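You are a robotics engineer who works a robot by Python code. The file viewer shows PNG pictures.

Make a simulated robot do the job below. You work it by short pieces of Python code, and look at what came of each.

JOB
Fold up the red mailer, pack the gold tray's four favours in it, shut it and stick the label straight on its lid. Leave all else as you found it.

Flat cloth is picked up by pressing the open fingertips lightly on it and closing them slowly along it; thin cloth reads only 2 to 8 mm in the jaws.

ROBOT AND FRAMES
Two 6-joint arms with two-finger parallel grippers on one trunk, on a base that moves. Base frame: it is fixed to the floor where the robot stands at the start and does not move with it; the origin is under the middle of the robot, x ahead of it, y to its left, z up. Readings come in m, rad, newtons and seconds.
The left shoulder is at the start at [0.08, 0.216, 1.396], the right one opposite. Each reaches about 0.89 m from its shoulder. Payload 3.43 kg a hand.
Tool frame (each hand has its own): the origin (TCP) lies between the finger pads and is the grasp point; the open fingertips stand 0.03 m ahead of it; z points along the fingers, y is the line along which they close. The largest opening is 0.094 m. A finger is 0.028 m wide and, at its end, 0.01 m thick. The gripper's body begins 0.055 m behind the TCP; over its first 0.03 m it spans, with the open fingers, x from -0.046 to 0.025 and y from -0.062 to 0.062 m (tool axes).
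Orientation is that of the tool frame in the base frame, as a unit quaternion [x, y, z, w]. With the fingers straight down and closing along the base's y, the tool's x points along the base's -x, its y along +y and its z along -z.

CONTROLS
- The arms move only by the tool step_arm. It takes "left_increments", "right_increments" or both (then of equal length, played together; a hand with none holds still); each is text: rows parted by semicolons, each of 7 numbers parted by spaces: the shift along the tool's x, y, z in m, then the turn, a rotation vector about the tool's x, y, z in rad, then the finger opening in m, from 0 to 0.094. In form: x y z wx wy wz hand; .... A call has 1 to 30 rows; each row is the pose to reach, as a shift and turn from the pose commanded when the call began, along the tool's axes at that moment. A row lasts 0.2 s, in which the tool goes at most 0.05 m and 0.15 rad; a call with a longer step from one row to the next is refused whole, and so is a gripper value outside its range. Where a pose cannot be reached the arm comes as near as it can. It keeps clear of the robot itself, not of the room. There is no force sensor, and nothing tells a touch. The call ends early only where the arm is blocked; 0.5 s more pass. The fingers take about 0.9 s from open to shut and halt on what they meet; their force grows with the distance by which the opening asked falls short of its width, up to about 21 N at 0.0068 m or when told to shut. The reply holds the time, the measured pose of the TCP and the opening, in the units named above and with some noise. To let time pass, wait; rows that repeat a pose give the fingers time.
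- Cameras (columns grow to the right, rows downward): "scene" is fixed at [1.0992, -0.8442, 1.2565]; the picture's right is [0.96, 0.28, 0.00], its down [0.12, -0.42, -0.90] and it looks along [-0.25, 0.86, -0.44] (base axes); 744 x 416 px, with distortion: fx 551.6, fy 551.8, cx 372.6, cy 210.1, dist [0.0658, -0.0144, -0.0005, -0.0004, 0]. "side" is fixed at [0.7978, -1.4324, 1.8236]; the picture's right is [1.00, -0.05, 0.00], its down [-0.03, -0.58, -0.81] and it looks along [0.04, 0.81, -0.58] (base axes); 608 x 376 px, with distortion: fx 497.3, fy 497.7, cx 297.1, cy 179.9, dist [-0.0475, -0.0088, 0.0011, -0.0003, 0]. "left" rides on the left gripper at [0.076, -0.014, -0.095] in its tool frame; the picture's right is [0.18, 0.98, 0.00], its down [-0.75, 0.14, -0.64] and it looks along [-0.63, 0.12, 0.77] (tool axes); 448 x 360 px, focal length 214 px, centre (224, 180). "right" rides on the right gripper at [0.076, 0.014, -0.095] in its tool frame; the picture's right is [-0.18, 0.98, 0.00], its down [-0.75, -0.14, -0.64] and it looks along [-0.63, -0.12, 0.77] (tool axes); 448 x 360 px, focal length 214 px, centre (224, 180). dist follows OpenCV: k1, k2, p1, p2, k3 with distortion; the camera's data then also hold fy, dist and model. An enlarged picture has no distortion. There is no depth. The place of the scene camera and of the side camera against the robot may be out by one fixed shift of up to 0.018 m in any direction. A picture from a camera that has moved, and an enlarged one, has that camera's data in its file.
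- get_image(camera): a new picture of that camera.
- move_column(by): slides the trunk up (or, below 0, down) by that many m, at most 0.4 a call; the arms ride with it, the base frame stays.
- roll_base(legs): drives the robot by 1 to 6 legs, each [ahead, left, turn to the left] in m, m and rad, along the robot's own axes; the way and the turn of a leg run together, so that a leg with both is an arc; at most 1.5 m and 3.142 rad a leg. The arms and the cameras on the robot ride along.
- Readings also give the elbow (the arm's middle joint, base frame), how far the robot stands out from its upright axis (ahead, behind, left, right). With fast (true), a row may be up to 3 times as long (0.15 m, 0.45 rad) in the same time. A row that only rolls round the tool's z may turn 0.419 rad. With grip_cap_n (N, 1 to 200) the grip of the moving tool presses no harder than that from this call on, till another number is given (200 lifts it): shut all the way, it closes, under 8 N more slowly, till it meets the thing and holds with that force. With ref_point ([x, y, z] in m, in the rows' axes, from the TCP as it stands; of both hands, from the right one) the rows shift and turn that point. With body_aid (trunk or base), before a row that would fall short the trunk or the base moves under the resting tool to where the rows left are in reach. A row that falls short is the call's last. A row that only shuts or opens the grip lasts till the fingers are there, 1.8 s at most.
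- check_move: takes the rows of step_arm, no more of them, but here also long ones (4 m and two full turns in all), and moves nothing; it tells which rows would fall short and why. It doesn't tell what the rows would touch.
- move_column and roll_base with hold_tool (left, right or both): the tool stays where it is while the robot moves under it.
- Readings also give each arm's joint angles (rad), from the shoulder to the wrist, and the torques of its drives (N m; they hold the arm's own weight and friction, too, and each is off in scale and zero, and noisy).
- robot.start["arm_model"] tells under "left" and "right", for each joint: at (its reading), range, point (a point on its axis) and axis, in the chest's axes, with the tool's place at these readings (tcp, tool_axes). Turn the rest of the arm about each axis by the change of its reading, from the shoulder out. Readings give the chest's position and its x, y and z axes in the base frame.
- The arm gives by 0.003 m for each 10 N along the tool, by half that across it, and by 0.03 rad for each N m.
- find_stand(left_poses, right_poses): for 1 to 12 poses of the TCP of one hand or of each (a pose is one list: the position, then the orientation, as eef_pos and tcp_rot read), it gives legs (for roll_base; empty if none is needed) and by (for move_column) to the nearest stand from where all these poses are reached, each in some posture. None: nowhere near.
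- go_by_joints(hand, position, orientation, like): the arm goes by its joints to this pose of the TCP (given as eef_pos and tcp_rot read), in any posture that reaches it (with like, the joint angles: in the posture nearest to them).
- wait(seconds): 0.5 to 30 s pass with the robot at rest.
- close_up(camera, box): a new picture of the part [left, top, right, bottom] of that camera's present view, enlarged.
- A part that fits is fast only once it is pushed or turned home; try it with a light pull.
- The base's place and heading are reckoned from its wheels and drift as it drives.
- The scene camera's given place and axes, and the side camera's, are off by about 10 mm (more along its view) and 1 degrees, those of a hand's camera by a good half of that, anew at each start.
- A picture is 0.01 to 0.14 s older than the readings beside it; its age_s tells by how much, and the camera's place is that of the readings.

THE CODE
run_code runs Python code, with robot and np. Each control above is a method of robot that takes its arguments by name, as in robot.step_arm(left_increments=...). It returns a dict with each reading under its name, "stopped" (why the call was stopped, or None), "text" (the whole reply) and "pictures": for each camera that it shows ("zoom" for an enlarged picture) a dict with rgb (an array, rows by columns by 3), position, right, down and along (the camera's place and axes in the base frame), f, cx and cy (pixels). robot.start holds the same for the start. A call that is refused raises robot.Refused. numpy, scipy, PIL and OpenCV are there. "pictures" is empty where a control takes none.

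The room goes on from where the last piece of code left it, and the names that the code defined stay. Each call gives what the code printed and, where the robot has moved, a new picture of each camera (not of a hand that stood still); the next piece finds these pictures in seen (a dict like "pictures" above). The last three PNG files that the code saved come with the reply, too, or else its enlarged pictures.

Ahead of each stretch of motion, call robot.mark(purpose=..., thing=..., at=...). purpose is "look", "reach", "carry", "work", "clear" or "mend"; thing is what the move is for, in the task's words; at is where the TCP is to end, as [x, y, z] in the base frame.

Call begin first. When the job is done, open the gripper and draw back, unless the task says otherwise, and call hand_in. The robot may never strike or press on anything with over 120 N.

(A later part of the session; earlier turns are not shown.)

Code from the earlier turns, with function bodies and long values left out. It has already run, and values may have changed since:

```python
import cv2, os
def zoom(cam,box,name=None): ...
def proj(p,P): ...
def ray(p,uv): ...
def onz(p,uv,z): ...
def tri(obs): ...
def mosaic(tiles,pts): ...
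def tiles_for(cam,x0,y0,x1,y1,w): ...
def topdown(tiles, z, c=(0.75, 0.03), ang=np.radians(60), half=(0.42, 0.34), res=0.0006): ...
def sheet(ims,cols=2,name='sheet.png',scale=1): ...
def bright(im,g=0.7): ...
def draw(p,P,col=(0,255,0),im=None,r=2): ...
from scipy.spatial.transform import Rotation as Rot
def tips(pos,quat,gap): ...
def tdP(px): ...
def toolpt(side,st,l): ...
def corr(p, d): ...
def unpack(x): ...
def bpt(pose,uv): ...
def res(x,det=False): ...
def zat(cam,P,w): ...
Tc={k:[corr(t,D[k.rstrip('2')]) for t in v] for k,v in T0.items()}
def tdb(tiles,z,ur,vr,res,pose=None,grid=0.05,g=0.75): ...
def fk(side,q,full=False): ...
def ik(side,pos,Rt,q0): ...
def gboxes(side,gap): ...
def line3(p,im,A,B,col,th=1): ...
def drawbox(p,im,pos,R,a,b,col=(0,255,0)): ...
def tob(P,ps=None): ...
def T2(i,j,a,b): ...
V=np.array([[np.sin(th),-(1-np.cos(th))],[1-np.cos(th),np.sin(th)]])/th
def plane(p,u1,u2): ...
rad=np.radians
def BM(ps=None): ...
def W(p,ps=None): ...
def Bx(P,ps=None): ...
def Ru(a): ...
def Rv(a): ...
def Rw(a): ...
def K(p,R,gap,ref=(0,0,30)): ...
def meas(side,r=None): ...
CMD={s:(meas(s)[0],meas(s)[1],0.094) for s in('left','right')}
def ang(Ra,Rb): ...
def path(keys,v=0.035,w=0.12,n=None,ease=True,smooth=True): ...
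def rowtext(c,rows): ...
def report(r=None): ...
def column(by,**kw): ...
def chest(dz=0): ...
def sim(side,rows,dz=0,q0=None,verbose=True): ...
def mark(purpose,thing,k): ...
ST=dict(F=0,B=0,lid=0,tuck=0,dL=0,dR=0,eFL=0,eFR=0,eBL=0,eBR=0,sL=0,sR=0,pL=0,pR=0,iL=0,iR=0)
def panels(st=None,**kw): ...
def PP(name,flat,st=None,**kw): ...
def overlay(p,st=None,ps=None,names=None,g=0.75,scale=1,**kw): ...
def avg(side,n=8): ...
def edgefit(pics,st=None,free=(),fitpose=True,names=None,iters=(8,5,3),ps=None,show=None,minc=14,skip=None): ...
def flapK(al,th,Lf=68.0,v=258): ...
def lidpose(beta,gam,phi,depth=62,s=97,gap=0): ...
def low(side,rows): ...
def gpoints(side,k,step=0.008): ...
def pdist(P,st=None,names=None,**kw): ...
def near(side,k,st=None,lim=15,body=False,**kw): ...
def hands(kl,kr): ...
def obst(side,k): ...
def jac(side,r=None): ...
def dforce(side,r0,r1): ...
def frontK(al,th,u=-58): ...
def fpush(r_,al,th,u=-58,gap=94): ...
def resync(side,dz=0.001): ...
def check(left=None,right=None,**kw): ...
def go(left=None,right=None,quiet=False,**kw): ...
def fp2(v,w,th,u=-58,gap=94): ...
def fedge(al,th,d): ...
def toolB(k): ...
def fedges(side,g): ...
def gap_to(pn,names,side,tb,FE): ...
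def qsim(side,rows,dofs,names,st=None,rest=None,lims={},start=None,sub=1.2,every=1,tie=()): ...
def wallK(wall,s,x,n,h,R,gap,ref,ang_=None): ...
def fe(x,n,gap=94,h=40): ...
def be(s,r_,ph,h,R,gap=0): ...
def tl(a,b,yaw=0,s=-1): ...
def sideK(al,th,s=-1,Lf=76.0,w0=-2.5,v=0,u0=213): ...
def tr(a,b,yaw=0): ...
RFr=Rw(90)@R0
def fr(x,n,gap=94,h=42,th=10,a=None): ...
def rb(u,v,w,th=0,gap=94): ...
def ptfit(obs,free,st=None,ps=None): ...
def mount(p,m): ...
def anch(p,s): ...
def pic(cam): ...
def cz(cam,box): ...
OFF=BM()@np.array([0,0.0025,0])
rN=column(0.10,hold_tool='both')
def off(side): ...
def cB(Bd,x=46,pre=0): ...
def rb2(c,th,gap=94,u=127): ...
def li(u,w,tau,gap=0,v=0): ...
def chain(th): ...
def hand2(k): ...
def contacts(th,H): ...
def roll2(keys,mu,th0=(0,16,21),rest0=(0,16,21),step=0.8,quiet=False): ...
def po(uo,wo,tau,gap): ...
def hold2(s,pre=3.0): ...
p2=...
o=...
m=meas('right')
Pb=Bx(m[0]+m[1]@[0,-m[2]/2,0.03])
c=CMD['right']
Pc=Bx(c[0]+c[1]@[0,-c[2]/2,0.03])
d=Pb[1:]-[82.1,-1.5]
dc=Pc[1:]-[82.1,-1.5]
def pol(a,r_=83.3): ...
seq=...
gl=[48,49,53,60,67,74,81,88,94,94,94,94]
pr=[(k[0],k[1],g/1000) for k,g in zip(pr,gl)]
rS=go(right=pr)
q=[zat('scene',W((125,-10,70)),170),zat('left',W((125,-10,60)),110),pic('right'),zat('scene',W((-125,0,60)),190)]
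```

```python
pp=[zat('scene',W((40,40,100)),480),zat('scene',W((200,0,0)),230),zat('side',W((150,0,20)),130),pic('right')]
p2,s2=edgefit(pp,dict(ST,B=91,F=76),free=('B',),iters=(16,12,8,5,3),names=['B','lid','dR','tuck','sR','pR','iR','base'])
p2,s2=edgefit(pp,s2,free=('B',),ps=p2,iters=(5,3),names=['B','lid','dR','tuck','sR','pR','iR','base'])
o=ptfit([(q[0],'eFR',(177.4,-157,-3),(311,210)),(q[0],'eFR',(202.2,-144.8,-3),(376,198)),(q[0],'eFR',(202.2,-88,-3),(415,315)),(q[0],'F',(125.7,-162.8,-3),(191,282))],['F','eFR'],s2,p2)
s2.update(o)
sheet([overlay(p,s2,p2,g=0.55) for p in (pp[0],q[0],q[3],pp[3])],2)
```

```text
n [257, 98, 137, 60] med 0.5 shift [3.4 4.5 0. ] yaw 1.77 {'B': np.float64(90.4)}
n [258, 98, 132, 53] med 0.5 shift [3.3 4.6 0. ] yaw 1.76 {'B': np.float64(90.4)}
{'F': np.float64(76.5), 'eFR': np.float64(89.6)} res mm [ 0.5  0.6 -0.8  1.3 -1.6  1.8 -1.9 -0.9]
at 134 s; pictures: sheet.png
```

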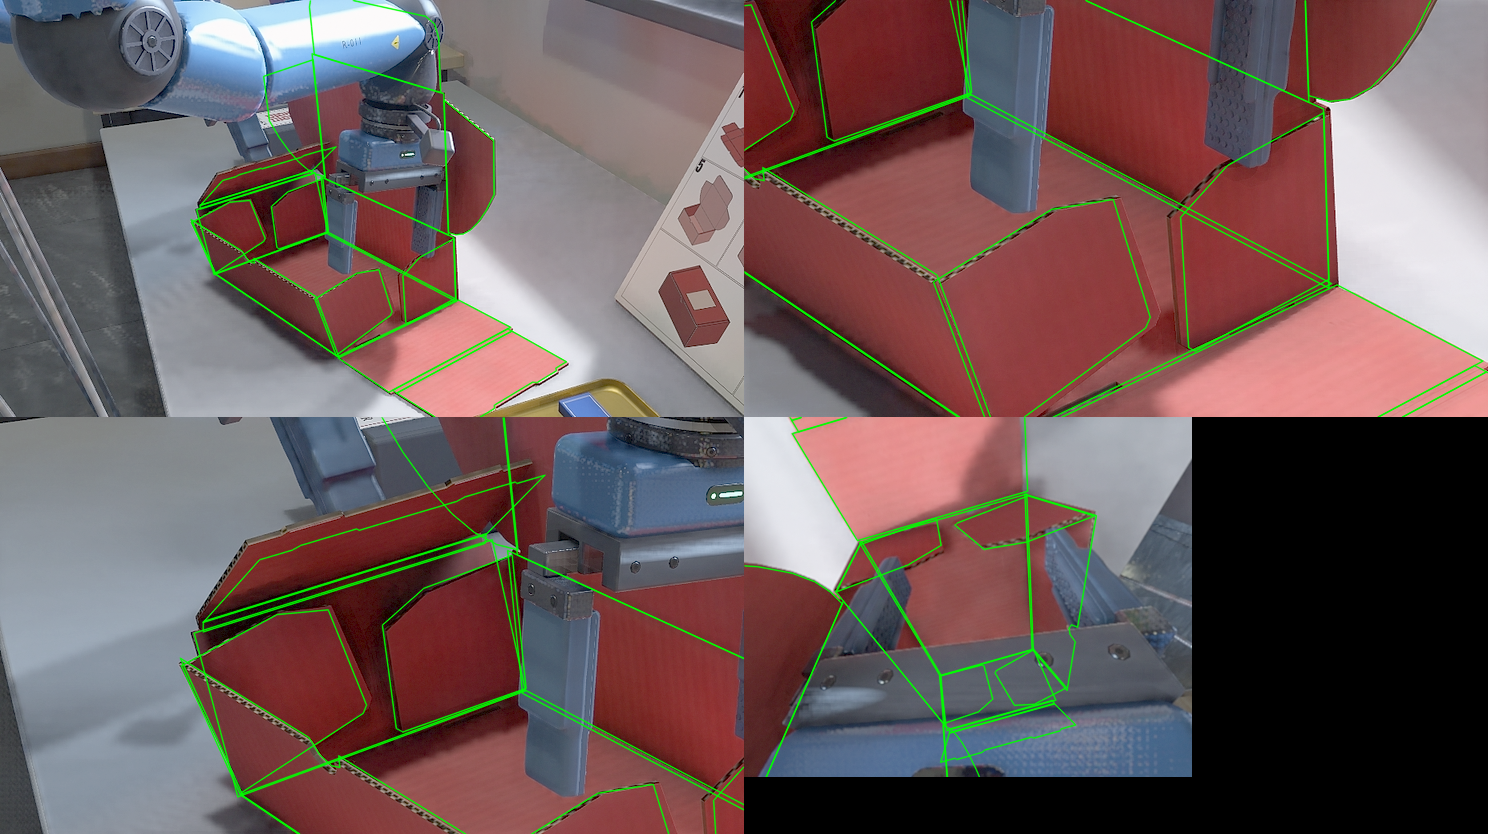

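```python
pose=p2.copy();ST.update(s2)
m=meas('right');c=CMD['right']
Pb=Bx(m[0]+m[1]@[0,-0.047,0.03]);Pf=Bx(m[0]+m[1]@[0,0.047,0.03]);Pc=Bx(c[0]+c[1]@[0,-0.047,0.03]);print(Pb,Pf,Pc,np.degrees(Rot.from_matrix((BM().T@c[1])@RFr.T).as_rotvec()))
yaw_=np.degrees(Rot.from_matrix((BM().T@c[1])@RFr.T).as_rotvec())[2]
pbc=np.array([Pc[1]+2.5,Pc[2]])
def two(pf):
    d=pbc-pf;g=min(94,np.linalg.norm(d));th=np.degrees(np.arctan2(d[1],d[0]))
    return K((Pc[0],pbc[0],pbc[1]),Rw(yaw_)@Ru(th)@RFr,g,(0,-g/2,30))
def polF(a,r_): return np.array([-82.1+r_*np.cos(rad(a)),-1.5+r_*np.sin(rad(a))])
v0=pbc[0]-93.6;a0=np.degrees(np.arccos((v0+82.1)/84.5));print(v0,a0)
pf=[np.array([v0,86]),np.array([v0,82]),polF(a0,82.5),polF(a0-2,82.5),polF(a0-5,82.5),polF(a0-8,82.5),polF(a0-11,82.5),polF(a0-13.5,82.5),polF(a0-14.5,82.5),polF(a0-14.5,82.5)]
pr=[two(x) for x in pf];g_=[k[2] for k in pr];pr=[(k[0],k[1],g_[min(i+1,len(g_)-1)]) for i,k in enumerate(pr)]
print([x.round(1) for x in pf],np.round(g_,4))
mark('work','red mailer',pr[-1])
rT=go(right=pr);print(dforce('right',rN,rT))
q=[zat('scene',W((125,-10,70)),170),zat('left',W((125,-10,60)),110),pic('right'),zat('scene',W((-125,0,60)),190)]
sheet([overlay(p,F=90,g=0.55) for p in q],2)
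```

```text
[121.2263  33.1737  73.4152] [118.2812 -59.4376  89.2415] [122.3512  28.4096  68.3613] [-11.4991   0.1767  -1.7548]
-62.690396252735255 76.72062208092049
[array([-62.7,  86. ]), array([-62.7,  82. ]), array([-63.1,  78.8]), array([-60.4,  78.1]), array([-56.2,  76.8]), array([-52.2,  75.4]), array([-48.2,  73.7]), array([-44.9,  72.2]), array([-43.6,  71.5]), array([-43.6,  71.5])] [0.094  0.094  0.094  0.0918 0.0875 0.0834 0.0793 0.0759 0.0746 0.0746]
left tip [-129.4    2.9  107.4] meas-cmd [-0.7  0.7  1.4] rot [-0.4  0.3  0.2] gap 0.0 tq [-1.76, 6.48, 0.27, 4.08, 0.67, -0.18, -0.25]
right tip [122.3  -6.2  76.5] meas-cmd [ 1.  -0.   6.6] rot [ 0.3 -0.2 -0.1] gap 79.1 tq [0.41, 1.71, 0.74, 1.92, -0.14, 0.08, 0.07]
t 137.4 chest [0.4878, -0.3627, 1.4953] stopped None {}
[  1.5  -1.4 -15. ]
at 137 s; pictures: scene, right, side, sheet.png
```

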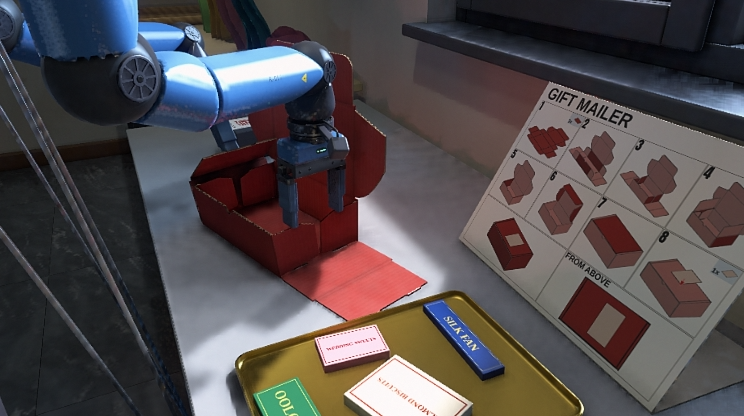

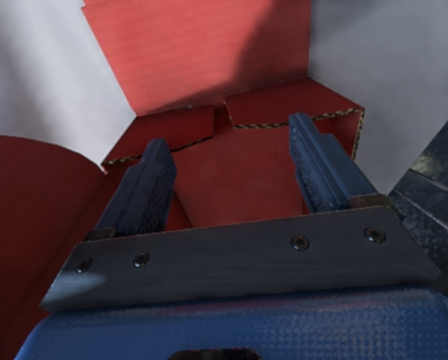

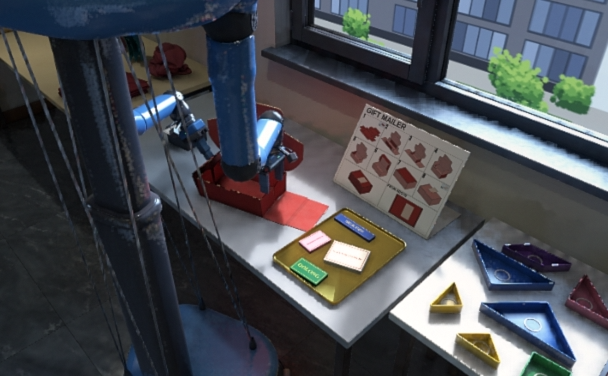

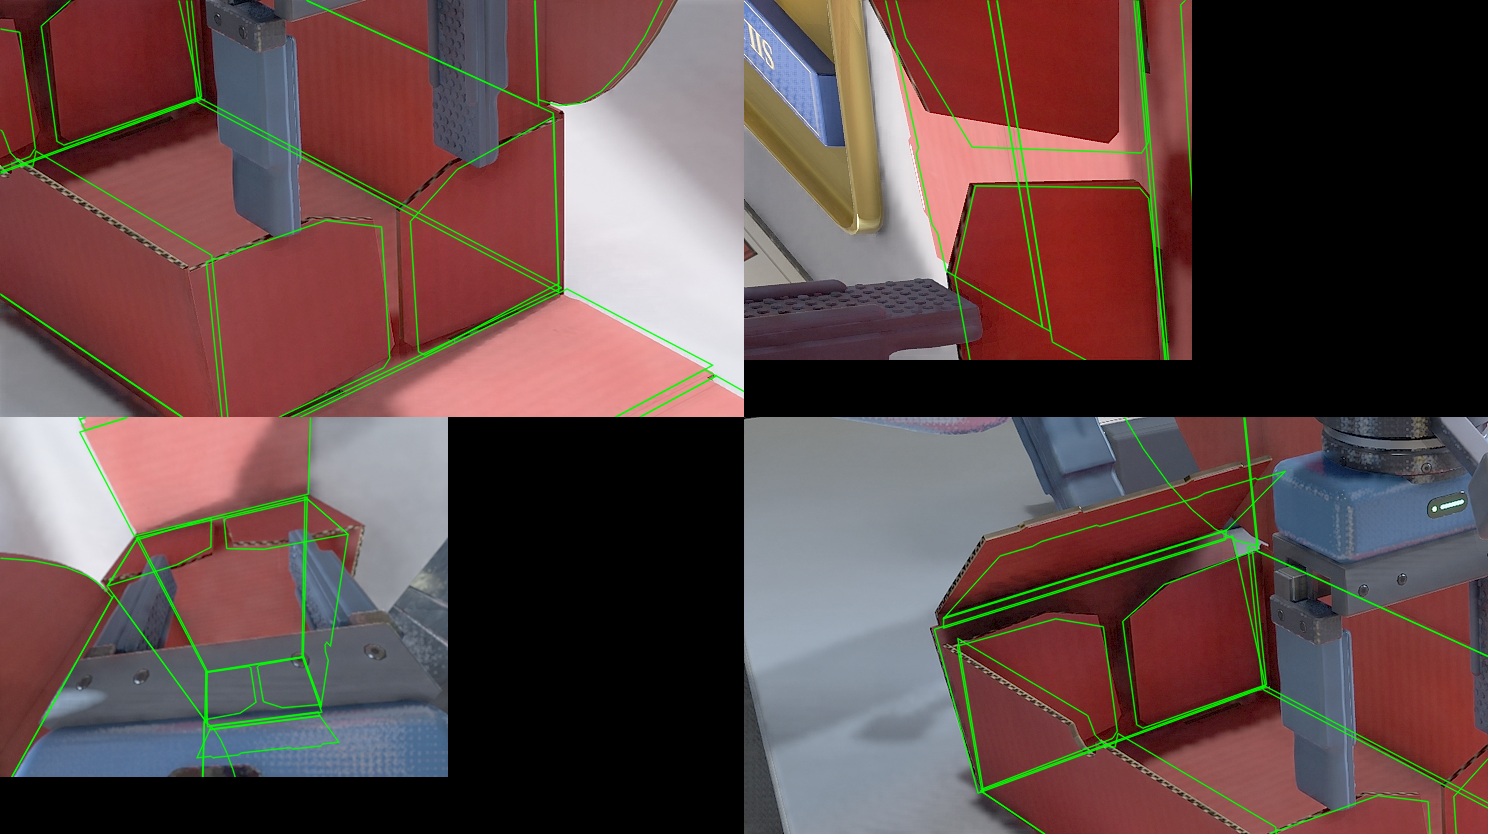

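```python
pp=[zat('scene',W((40,40,100)),480),zat('scene',W((200,0,0)),230),zat('side',W((150,0,20)),130)]
p2,s2=edgefit(pp,dict(ST,F=86),free=('B',),iters=(8,5,3),names=['B','lid','dR','tuck','sR','pR','iR','base'])
pose=p2.copy();ST.update(s2)
def lead(rows,n=1): return [(k[0],k[1],rows[min(i+n,len(rows)-1)][2]) for i,k in enumerate(rows)]
oL=np.array([-1,1.3])
def li2(u,w,tau,gap): return li(u-oL[0],w-oL[1],tau,gap)
kb=[(-124,107,37,0),(-120,107,38,10),(-116,107,38,22),(-112,106,38,34),(-107,105,38,45),po(-142,71,37,53),po(-135,69,35,54),po(-131.5,67,31,54),po(-131,64,25,54),po(-131,61,19,54)]
pl=lead([li2(*k) for k in kb]);sim('left',pl)
print([near('left',k,body=True,lim=15,names=['lid','dL','B','F','tuck']) for k in pl[::3]],hands(pl[-1],meas('right')))
mark('work','red mailer',pl[-1])
rU=go(pl)
ST.update(sL=90,pL=48,iL=48)
q=[zat('scene',W((-100,0,60)),190),pic('left'),pic('right'),zat('side',W((-110,0,60)),100)]
sheet([overlay(p,g=0.55) for p in q],2)
```

```text
n [244, 98, 149] med 0.47 shift [-0.4 -1.9  0. ] yaw -0.63 {'B': np.float64(87.0)}
left 10 rows maxerr 0.0000 minmargin 0.45 maxdq 0.11 lowest elbow [-218. -309.  369.] q end [-0.15 -0.07  0.    1.51  0.33 -1.41  0.07]
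[{'dL': 13}, {'dL': 12}, {'dL': 11}, {}] 160
left tip [-113.6    3.    86.2] meas-cmd [-7.4  2.9 18.2] rot [0.1 3.4 0.7] gap 55.1 tq [-6.92, -4.33, 0.34, -7.05, 2.94, 1.44, -0.39]
right tip [121.3  -4.1  75.5] meas-cmd [-0.4 -1.   5.6] rot [ 0.1 -0.2 -0.2] gap 74.1 tq [-0.06, 1.59, 0.91, 3.02, 0.25, -0.72, 0.05]
t 139.8 chest [0.4865, -0.3654, 1.496] stopped None {}
at 140 s; pictures: scene, right, left, side, sheet.png
```

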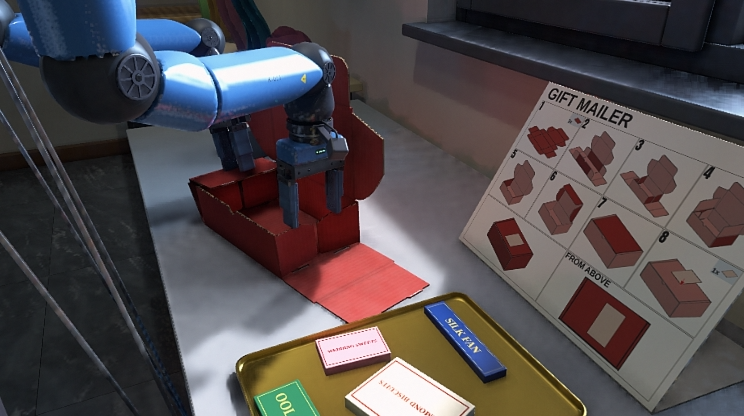

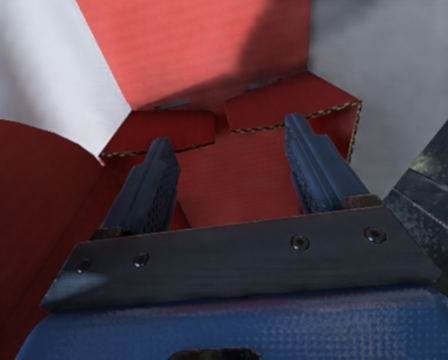

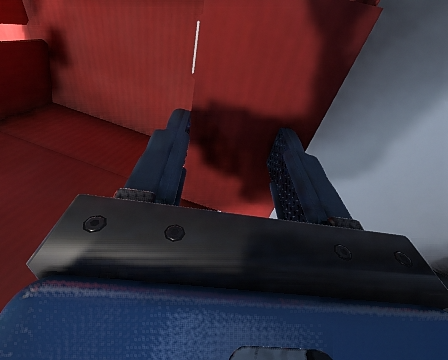

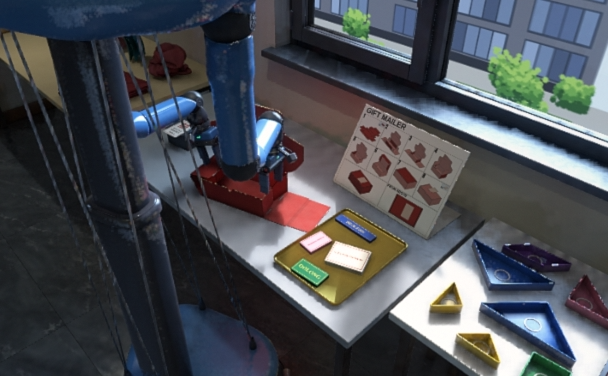

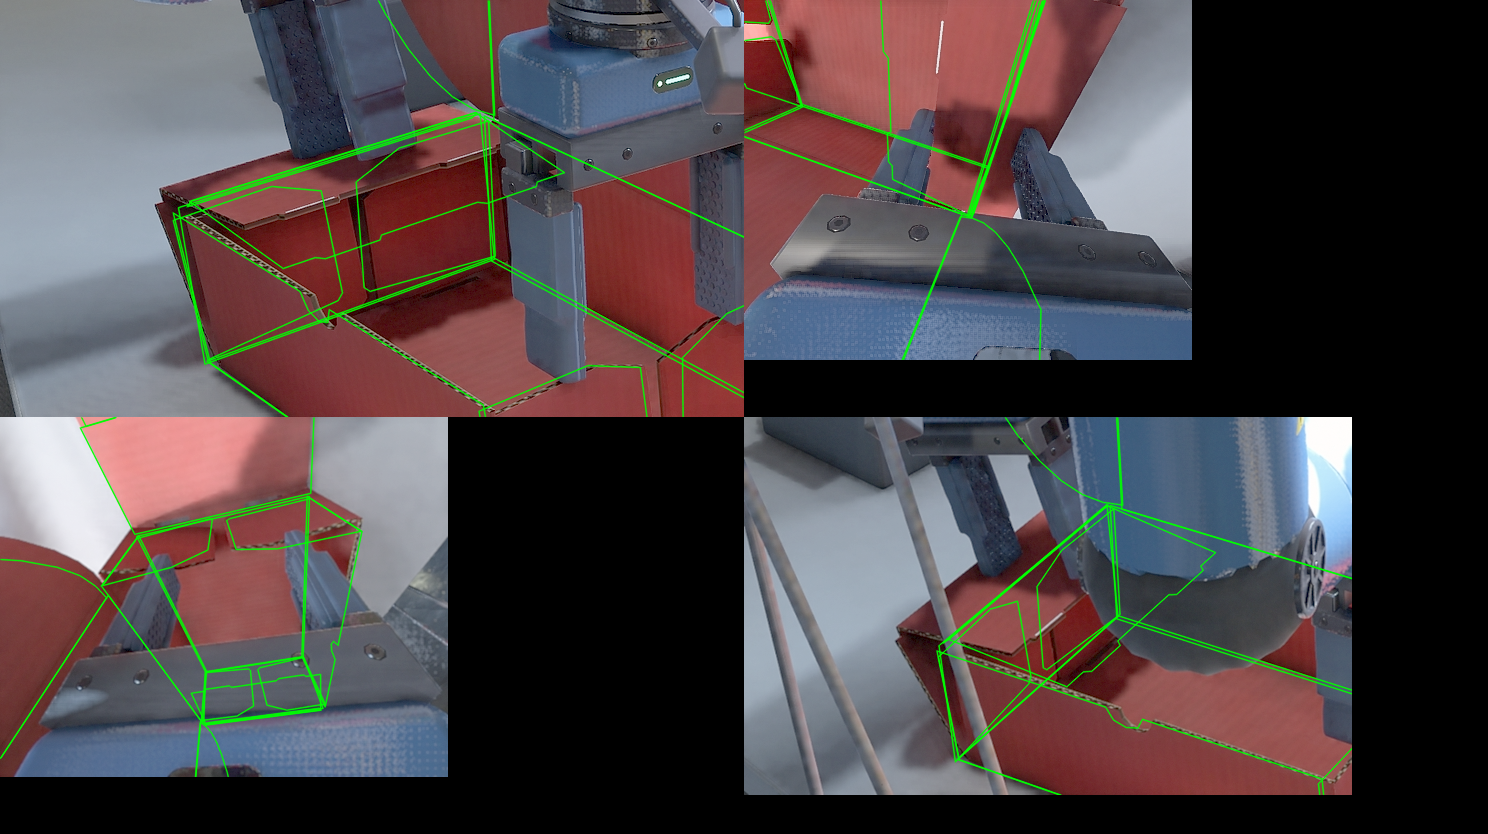

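```python
pp=[zat('scene',W((40,40,100)),480),zat('scene',W((200,0,0)),230),zat('side',W((150,0,20)),130)]
p2,s2=edgefit(pp,ST,free=('B',),iters=(10,8,5,3),names=['B','lid','dR','tuck','sR','pR','iR','base'])
o=ptfit([(q[0],'sL',(-210,-83,-3),(156,204)),(q[0],'iL',(-216.3,-78.5,-3),(161,188)),(q[0],'iL',(-295,-76,-3),(243,222)),(q[3],'iL',(-295,-76,-3),(1016-744,652-417)),(q[3],'iL',(-216.3,-78.5,-3),(898-744,628-417))],['sL','pL','iL'],dict(s2,sL=72,pL=50,iL=55),p2)
s2.update(o);print(PP('iL',(-295,0,-3),s2),PP('iL',(-216.3,0,-3),s2),PP('sL',(-210,0,-3),s2))
m=meas('left');print('inner',Bx(m[0]+m[1]@[0,-m[2]/2,0.03],p2),'outer',Bx(m[0]+m[1]@[0,m[2]/2,0.03],p2))
tq=zat('scene',W((300,-40,10)),200)
sheet([overlay(q[0],s2,p2,g=0.55),overlay(q[1],s2,p2,g=0.55),bright(tq['rgb']),overlay(q[2],s2,p2,g=0.55)],2)
a0=mosaic(Tc['scene'],W(np.stack(np.meshgrid(np.arange(250,500,0.5),np.arange(100,-200,-0.5),[14.0]),-1)[:,:,0,:]))
a1=mosaic([zat('scene',W((380,-60,10)),330)],W(np.stack(np.meshgrid(np.arange(250,500,0.5),np.arange(100,-200,-0.5),[14.0]),-1)[:,:,0,:])+OFF)
print(cv2.phaseCorrelate(a0[50:400,150:450].astype(np.float32).mean(2),a1[50:400,150:450].astype(np.float32).mean(2)))
```

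```text
n [228, 104, 133] med 0.44 shift [6.1 0.1 0. ] yaw -0.46 {'B': np.float64(89.8)}
{'sL': np.float64(63.7), 'pL': np.float64(42.7), 'iL': np.float64(68.7)} res mm [-2.9 -0.4 -1.  -0.8 -0.1 -0.2 -0.2  0.3  1.8 -0.8]
[-84.2246   0.      86.3118] [-162.6355    0.       79.5731] [-165.6306    0.       71.371 ]
inner [-93.1679   2.4564  93.6209] outer [-146.224     1.3685   78.7927]
((7.613224816874691, 3.571731388778801), 0.6717391555220993)
at 140 s; pictures: sheet.png
```

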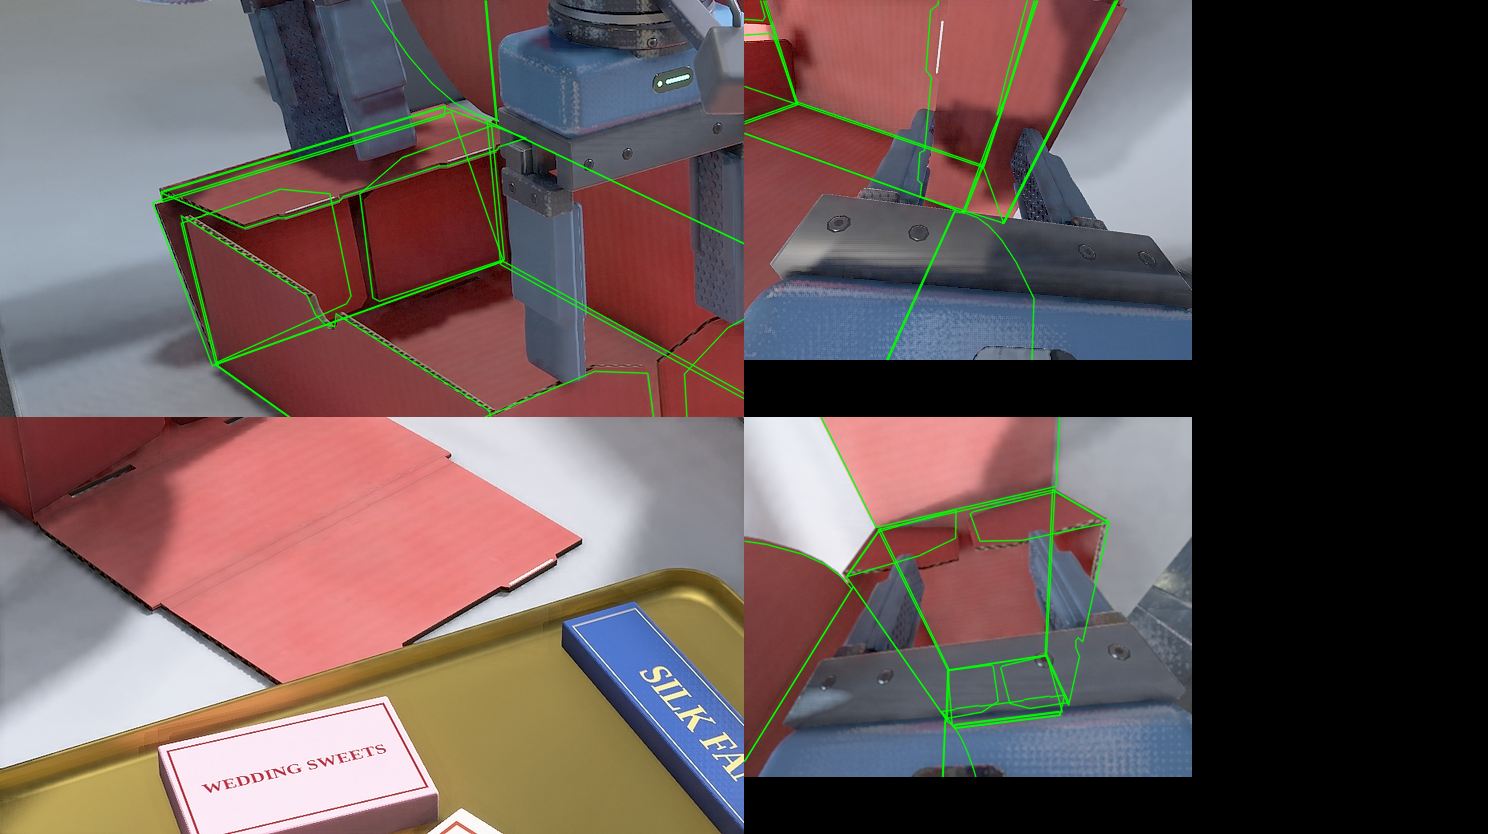

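```python
pose=p2.copy(); ST.update(s2)
print(pose, ST)
report()
import inspect
```

```text
[ 0.6903 -0.027   0.7627  1.0349] {'F': 86, 'B': np.float64(89.84147969683033), 'lid': 0, 'tuck': 0, 'dL': 27, 'dR': 0, 'eFL': 88, 'eFR': np.float64(89.63386425351443), 'eBL': 88, 'eBR': 87, 'sL': np.float64(63.73613082136101), 'sR': 0, 'pL': np.float64(42.660225512813334), 'pR': 0, 'iL': np.float64(68.69161919364313), 'iR': 0}
left tip [-119.7    1.9   86.2] meas-cmd [-7.4  2.8 18.2] rot [0.  3.4 0.7] gap 55.1 tq [-6.92, -4.33, 0.34, -7.05, 2.94, 1.44, -0.39]
right tip [115.2  -3.3  75.5] meas-cmd [-0.4 -1.   5.6] rot [ 0.1 -0.2 -0.2] gap 74.1 tq [-0.06, 1.59, 0.91, 3.02, 0.25, -0.72, 0.05]
t 139.8 chest [0.4865, -0.3654, 1.496] stopped None {}
at 140 s; pictures: none, as the robot has not moved
```

```python
ps_=pic('scene');pd_=pic('side');pl_=pic('left');pr_=pic('right')
sheet([bright(ps_['rgb'],0.75),bright(pd_['rgb'],0.75),bright(pl_['rgb'],0.75),bright(pr_['rgb'],0.75)],2,'a.png',1.2)
z1=zat('scene',W((-120,0,60)),200);z2=zat('side',W((-120,0,60)),130)
sheet([bright(z1['rgb'],0.7),bright(z2['rgb'],0.7),overlay(pl_,scale=1.6),overlay(pr_,scale=1.6)],2,'b.png')
```

```text
at 140 s; pictures: a.png, b.png
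```

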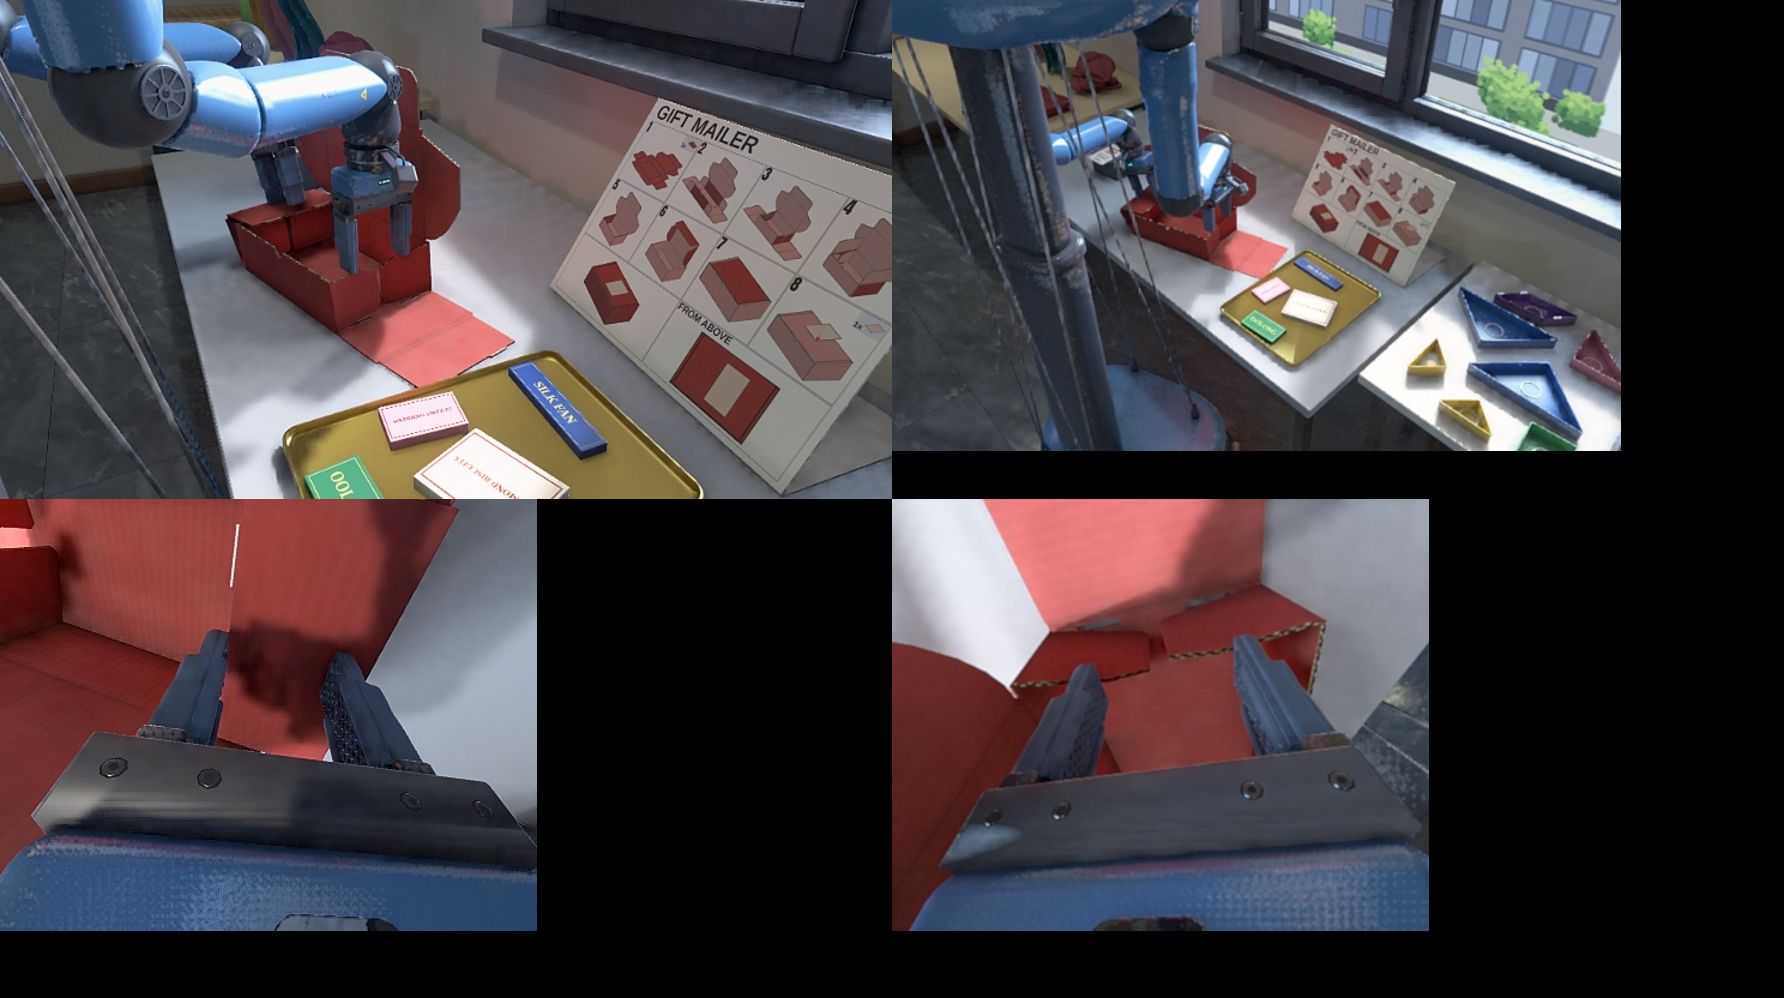

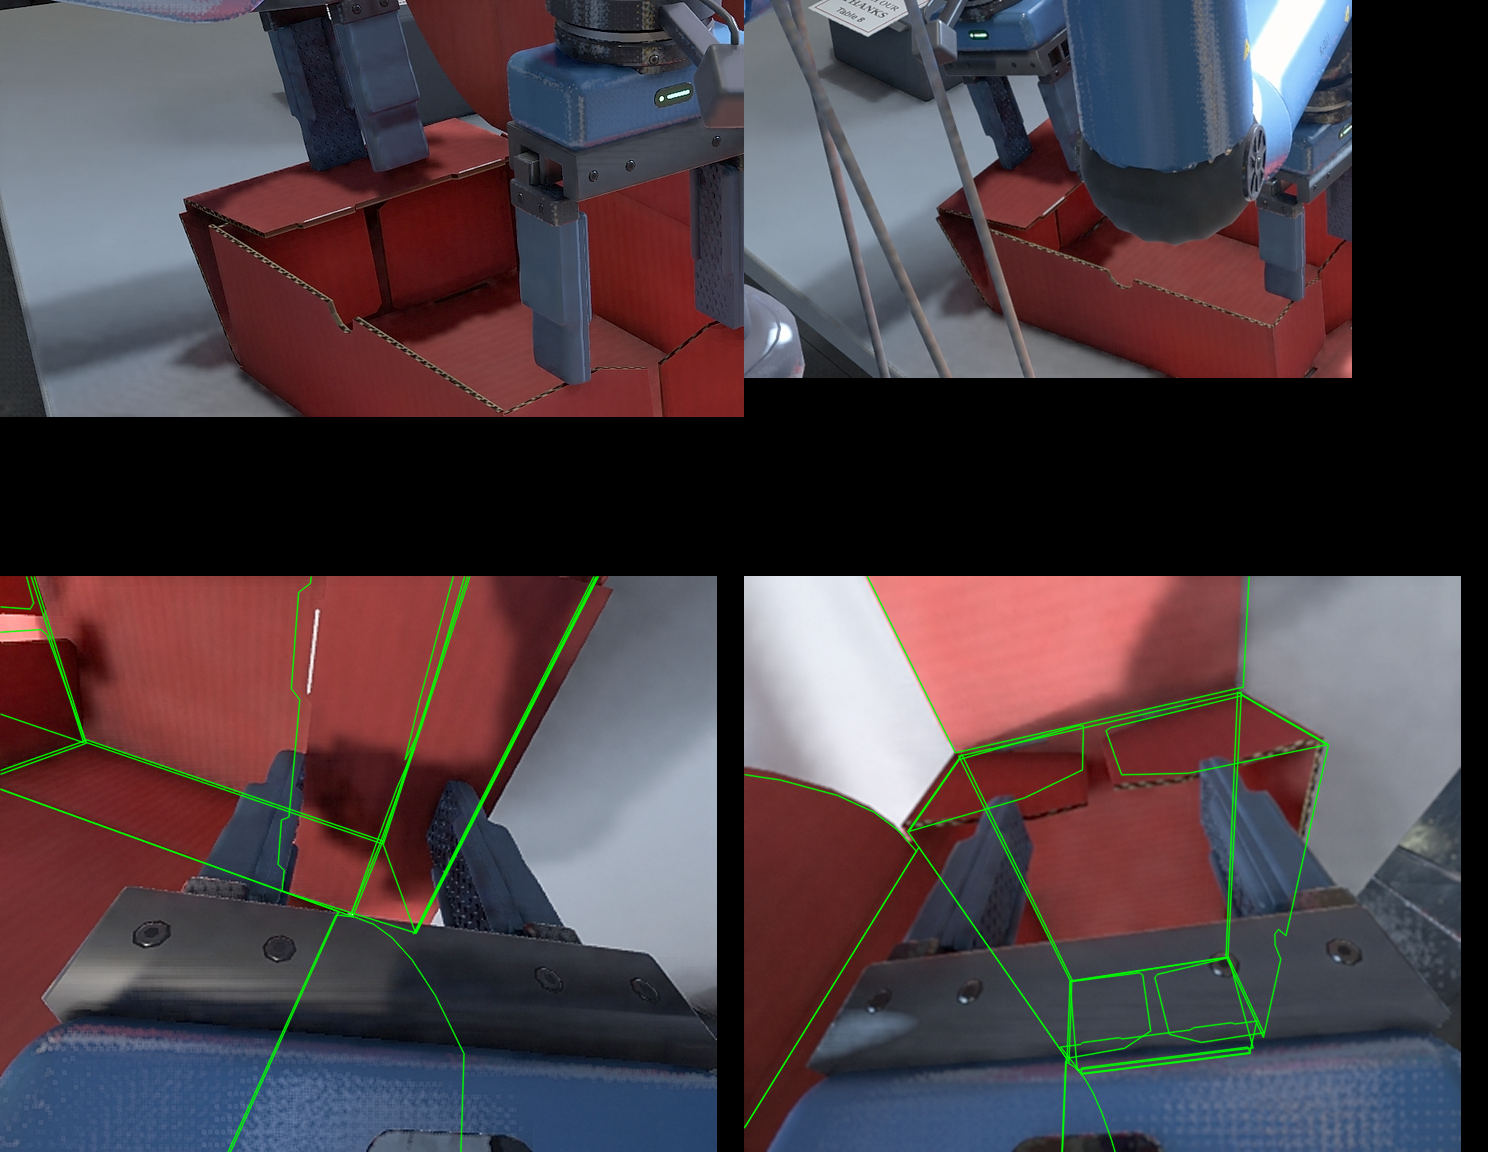

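```python
m=meas('left');print('meas corners',Bx(m[0]+m[1]@[0,m[2]/2,0.03]).round(1),Bx(m[0]+m[1]@[0,-m[2]/2,0.03]).round(1))
def L2(t,v=0): return li(t[0]-oL[0],t[1]-oL[1],t[2],t[3],v)
k1=L2(po(-146,76.5,16,54));k2=L2(po(-146,76.5,14,39));k3=L2(po(-146,76.5,4,39));k4=L2((-107,79.5,-7,39));k5=L2((-107,79.5,-6,78))
for k in(k1,k2,k3,k4,k5): print(near('left',k,body=True,lim=25))
rows=path([CMD['left'],k1],n=3)+path([k1,k2],n=3)+path([k2,k3,k4],n=5)+path([k4,k5],n=5)
rows=lead(rows)
print(check(rows),len(rows))
```

```text
meas corners [-146.2    1.4   78.8] [-93.2   2.5  93.6]
{'dL': 4}
{'dL': 3}
{'dL': 13}
{'dL': 23}
{'dL': 14}
True 16
at 140 s; pictures: scene, side
```

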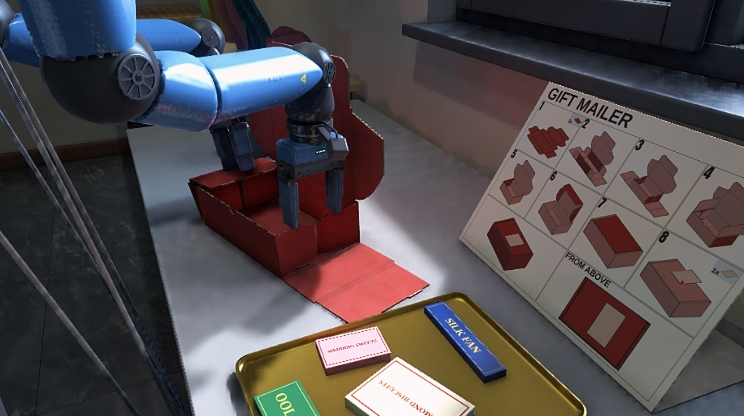

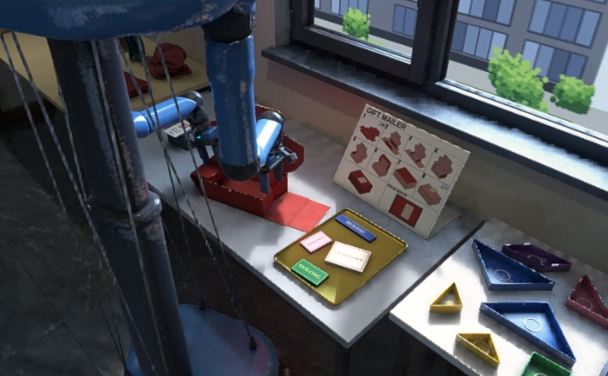

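```python
mark('mend','left side wall of the red mailer',k5)
r=go(left=rows)
m=meas('left');print('meas corners',Bx(m[0]+m[1]@[0,m[2]/2,0.03]).round(1),Bx(m[0]+m[1]@[0,-m[2]/2,0.03]).round(1))
ps_=pic('scene');pd_=pic('side');pl_=pic('left');pr_=pic('right')
z1=zat('scene',W((-120,0,60)),200);z2=zat('side',W((-120,0,60)),130)
sheet([bright(z1['rgb'],0.7),bright(z2['rgb'],0.7),overlay(pl_,scale=1.6),overlay(pr_,scale=1.6)],2,'b.png')
```

```text
left tip [-141.7    1.6   86.7] meas-cmd [2.7 1.7 4.5] rot [-0.2 -0.8  0.3] gap 79.4 tq [0.71, 2.59, 0.36, 2.33, -1.29, -0.36, -0.29]
right tip [116.3  -2.4  75.2] meas-cmd [ 0.7 -0.2  5.3] rot [0.4 0.  0. ] gap 73.0 tq [0.11, 3.2, 0.74, 3.34, -0.21, 0.13, 0.22]
t 143.4 chest [0.4903, -0.3633, 1.496] stopped None {}
meas corners [-181.2    1.4   90.4] [-102.1    1.8   83.1]
at 143 s; pictures: scene, left, side, b.png
```

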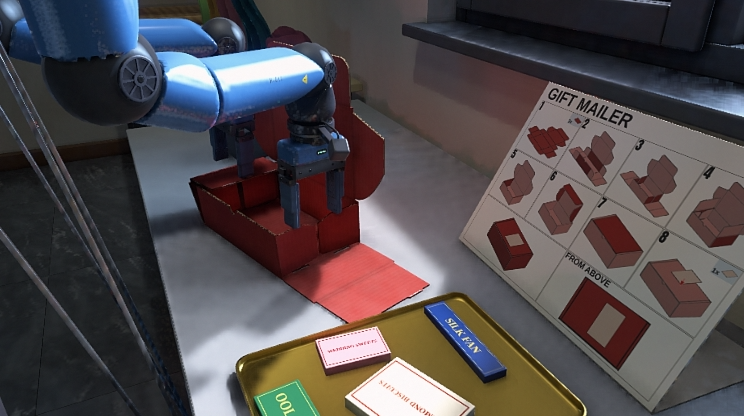

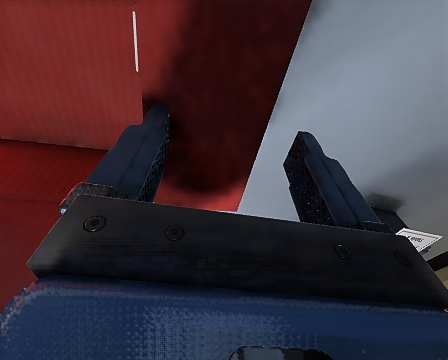

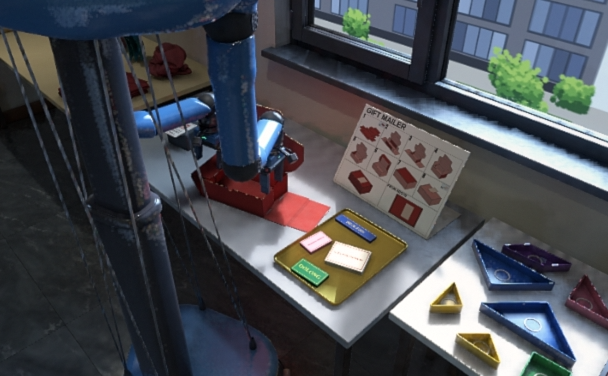

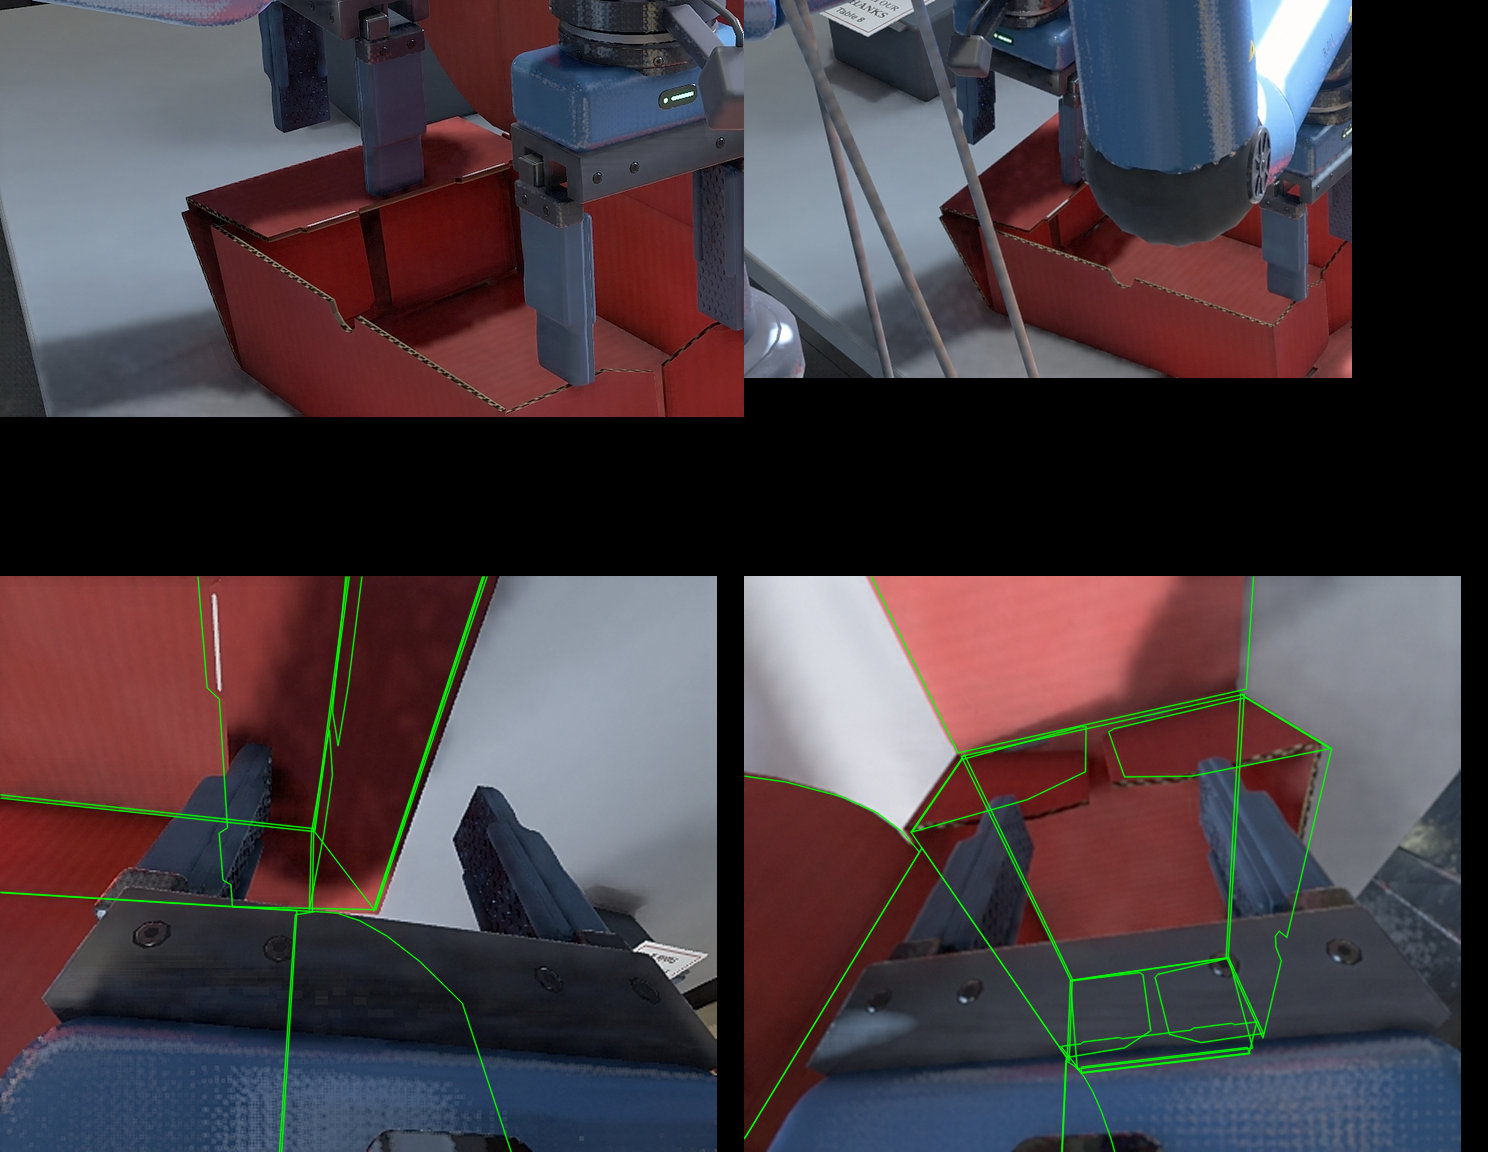

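```python
z3=zat('scene',W((60,0,30)),300);z4=zat('side',W((40,0,30)),200)
p3,s3=edgefit([z1,z2,z3,z4,pl_,pr_],ST,['B','F','sL','pL','iL'],pose,names=['B','F','lid','dR','tuck','sR','pR','iR','base','sL','iL'])
p4,s4=edgefit([pl_],ST,['sL','iL'],pose,names=['B','F','base','sL','iL'])
V=-8
ks=[L2((-104,79.5,14,74),-3),L2((-104,80.5,18,61),V/2),L2((-100,86.5,20,60),V),L2((-77,87,17,58),V)]
for k in ks: print(near('left',k,body=True,lim=25))
```

```text
Traceback (most recent call last):
  File "code93", line 2, in <module>
    p3,s3=edgefit([z1,z2,z3,z4,pl_,pr_],ST,['B','F','sL','pL','iL'],pose,names=['B','F','lid','dR','tuck','sR','pR','iR','base','sL','iL'])
          ~~~~~~~^^^^^^^^^^^^^^^^^^^^^^^^^^^^^^^^^^^^^^^^^^^^^^^^^^^^^^^^^^^^^^^^^^^^^^^^^^^^^^^^^^^^^^^^^^^^^^^^^^^^^^^^^^^^^^^^^^^^^^^^^^
  File "code25", line 25, in edgefit
    P,Dd,N,_,_=world(x);M=[]
               ~~~~~^^^
  File "code25", line 17, in world
    if fitpose: p2[[0,1,3]]+=x[:3]
       ^^^^^^^
ValueError: The truth value of an array with more than one element is ambiguous. Use a.any() or a.all()
at 143 s; pictures: 517_zoom.png, 518_zoom.png
```

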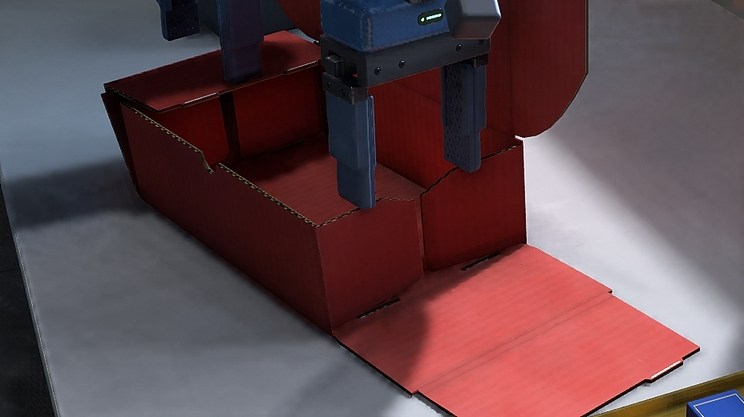

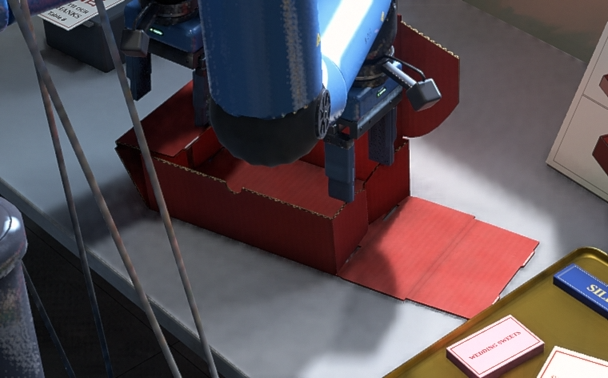

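```python
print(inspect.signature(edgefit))
p3,s3=edgefit([z1,z2,z3,z4,pl_,pr_],ST,['B','F','sL','pL','iL'],names=['B','F','lid','dR','tuck','sR','pR','iR','base','sL','iL'])
p4,s4=edgefit([pl_],ST,['sL','iL'],names=['B','F','base','sL','iL'])
V=-8
ks=[L2((-104,79.5,14,74),-3),L2((-104,80.5,18,61),V/2),L2((-100,86.5,20,60),V),L2((-77,87,17,58),V)]
for k in ks: print(near('left',k,body=True,lim=25))
sheet([overlay(z1,s3,p3),overlay(z3,s3,p3),overlay(z2,s3,p3),overlay(pl_,s3,p3,scale=1.2)],2,'b.png')
```

```text
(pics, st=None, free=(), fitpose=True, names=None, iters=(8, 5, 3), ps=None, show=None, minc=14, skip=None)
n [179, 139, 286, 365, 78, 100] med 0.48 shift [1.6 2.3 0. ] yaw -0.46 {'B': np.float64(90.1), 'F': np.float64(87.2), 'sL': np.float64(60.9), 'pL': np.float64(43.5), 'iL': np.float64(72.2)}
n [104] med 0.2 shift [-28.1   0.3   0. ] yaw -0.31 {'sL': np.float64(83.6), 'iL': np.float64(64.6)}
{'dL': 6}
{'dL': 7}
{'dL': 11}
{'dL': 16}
at 143 s; pictures: b.png
```

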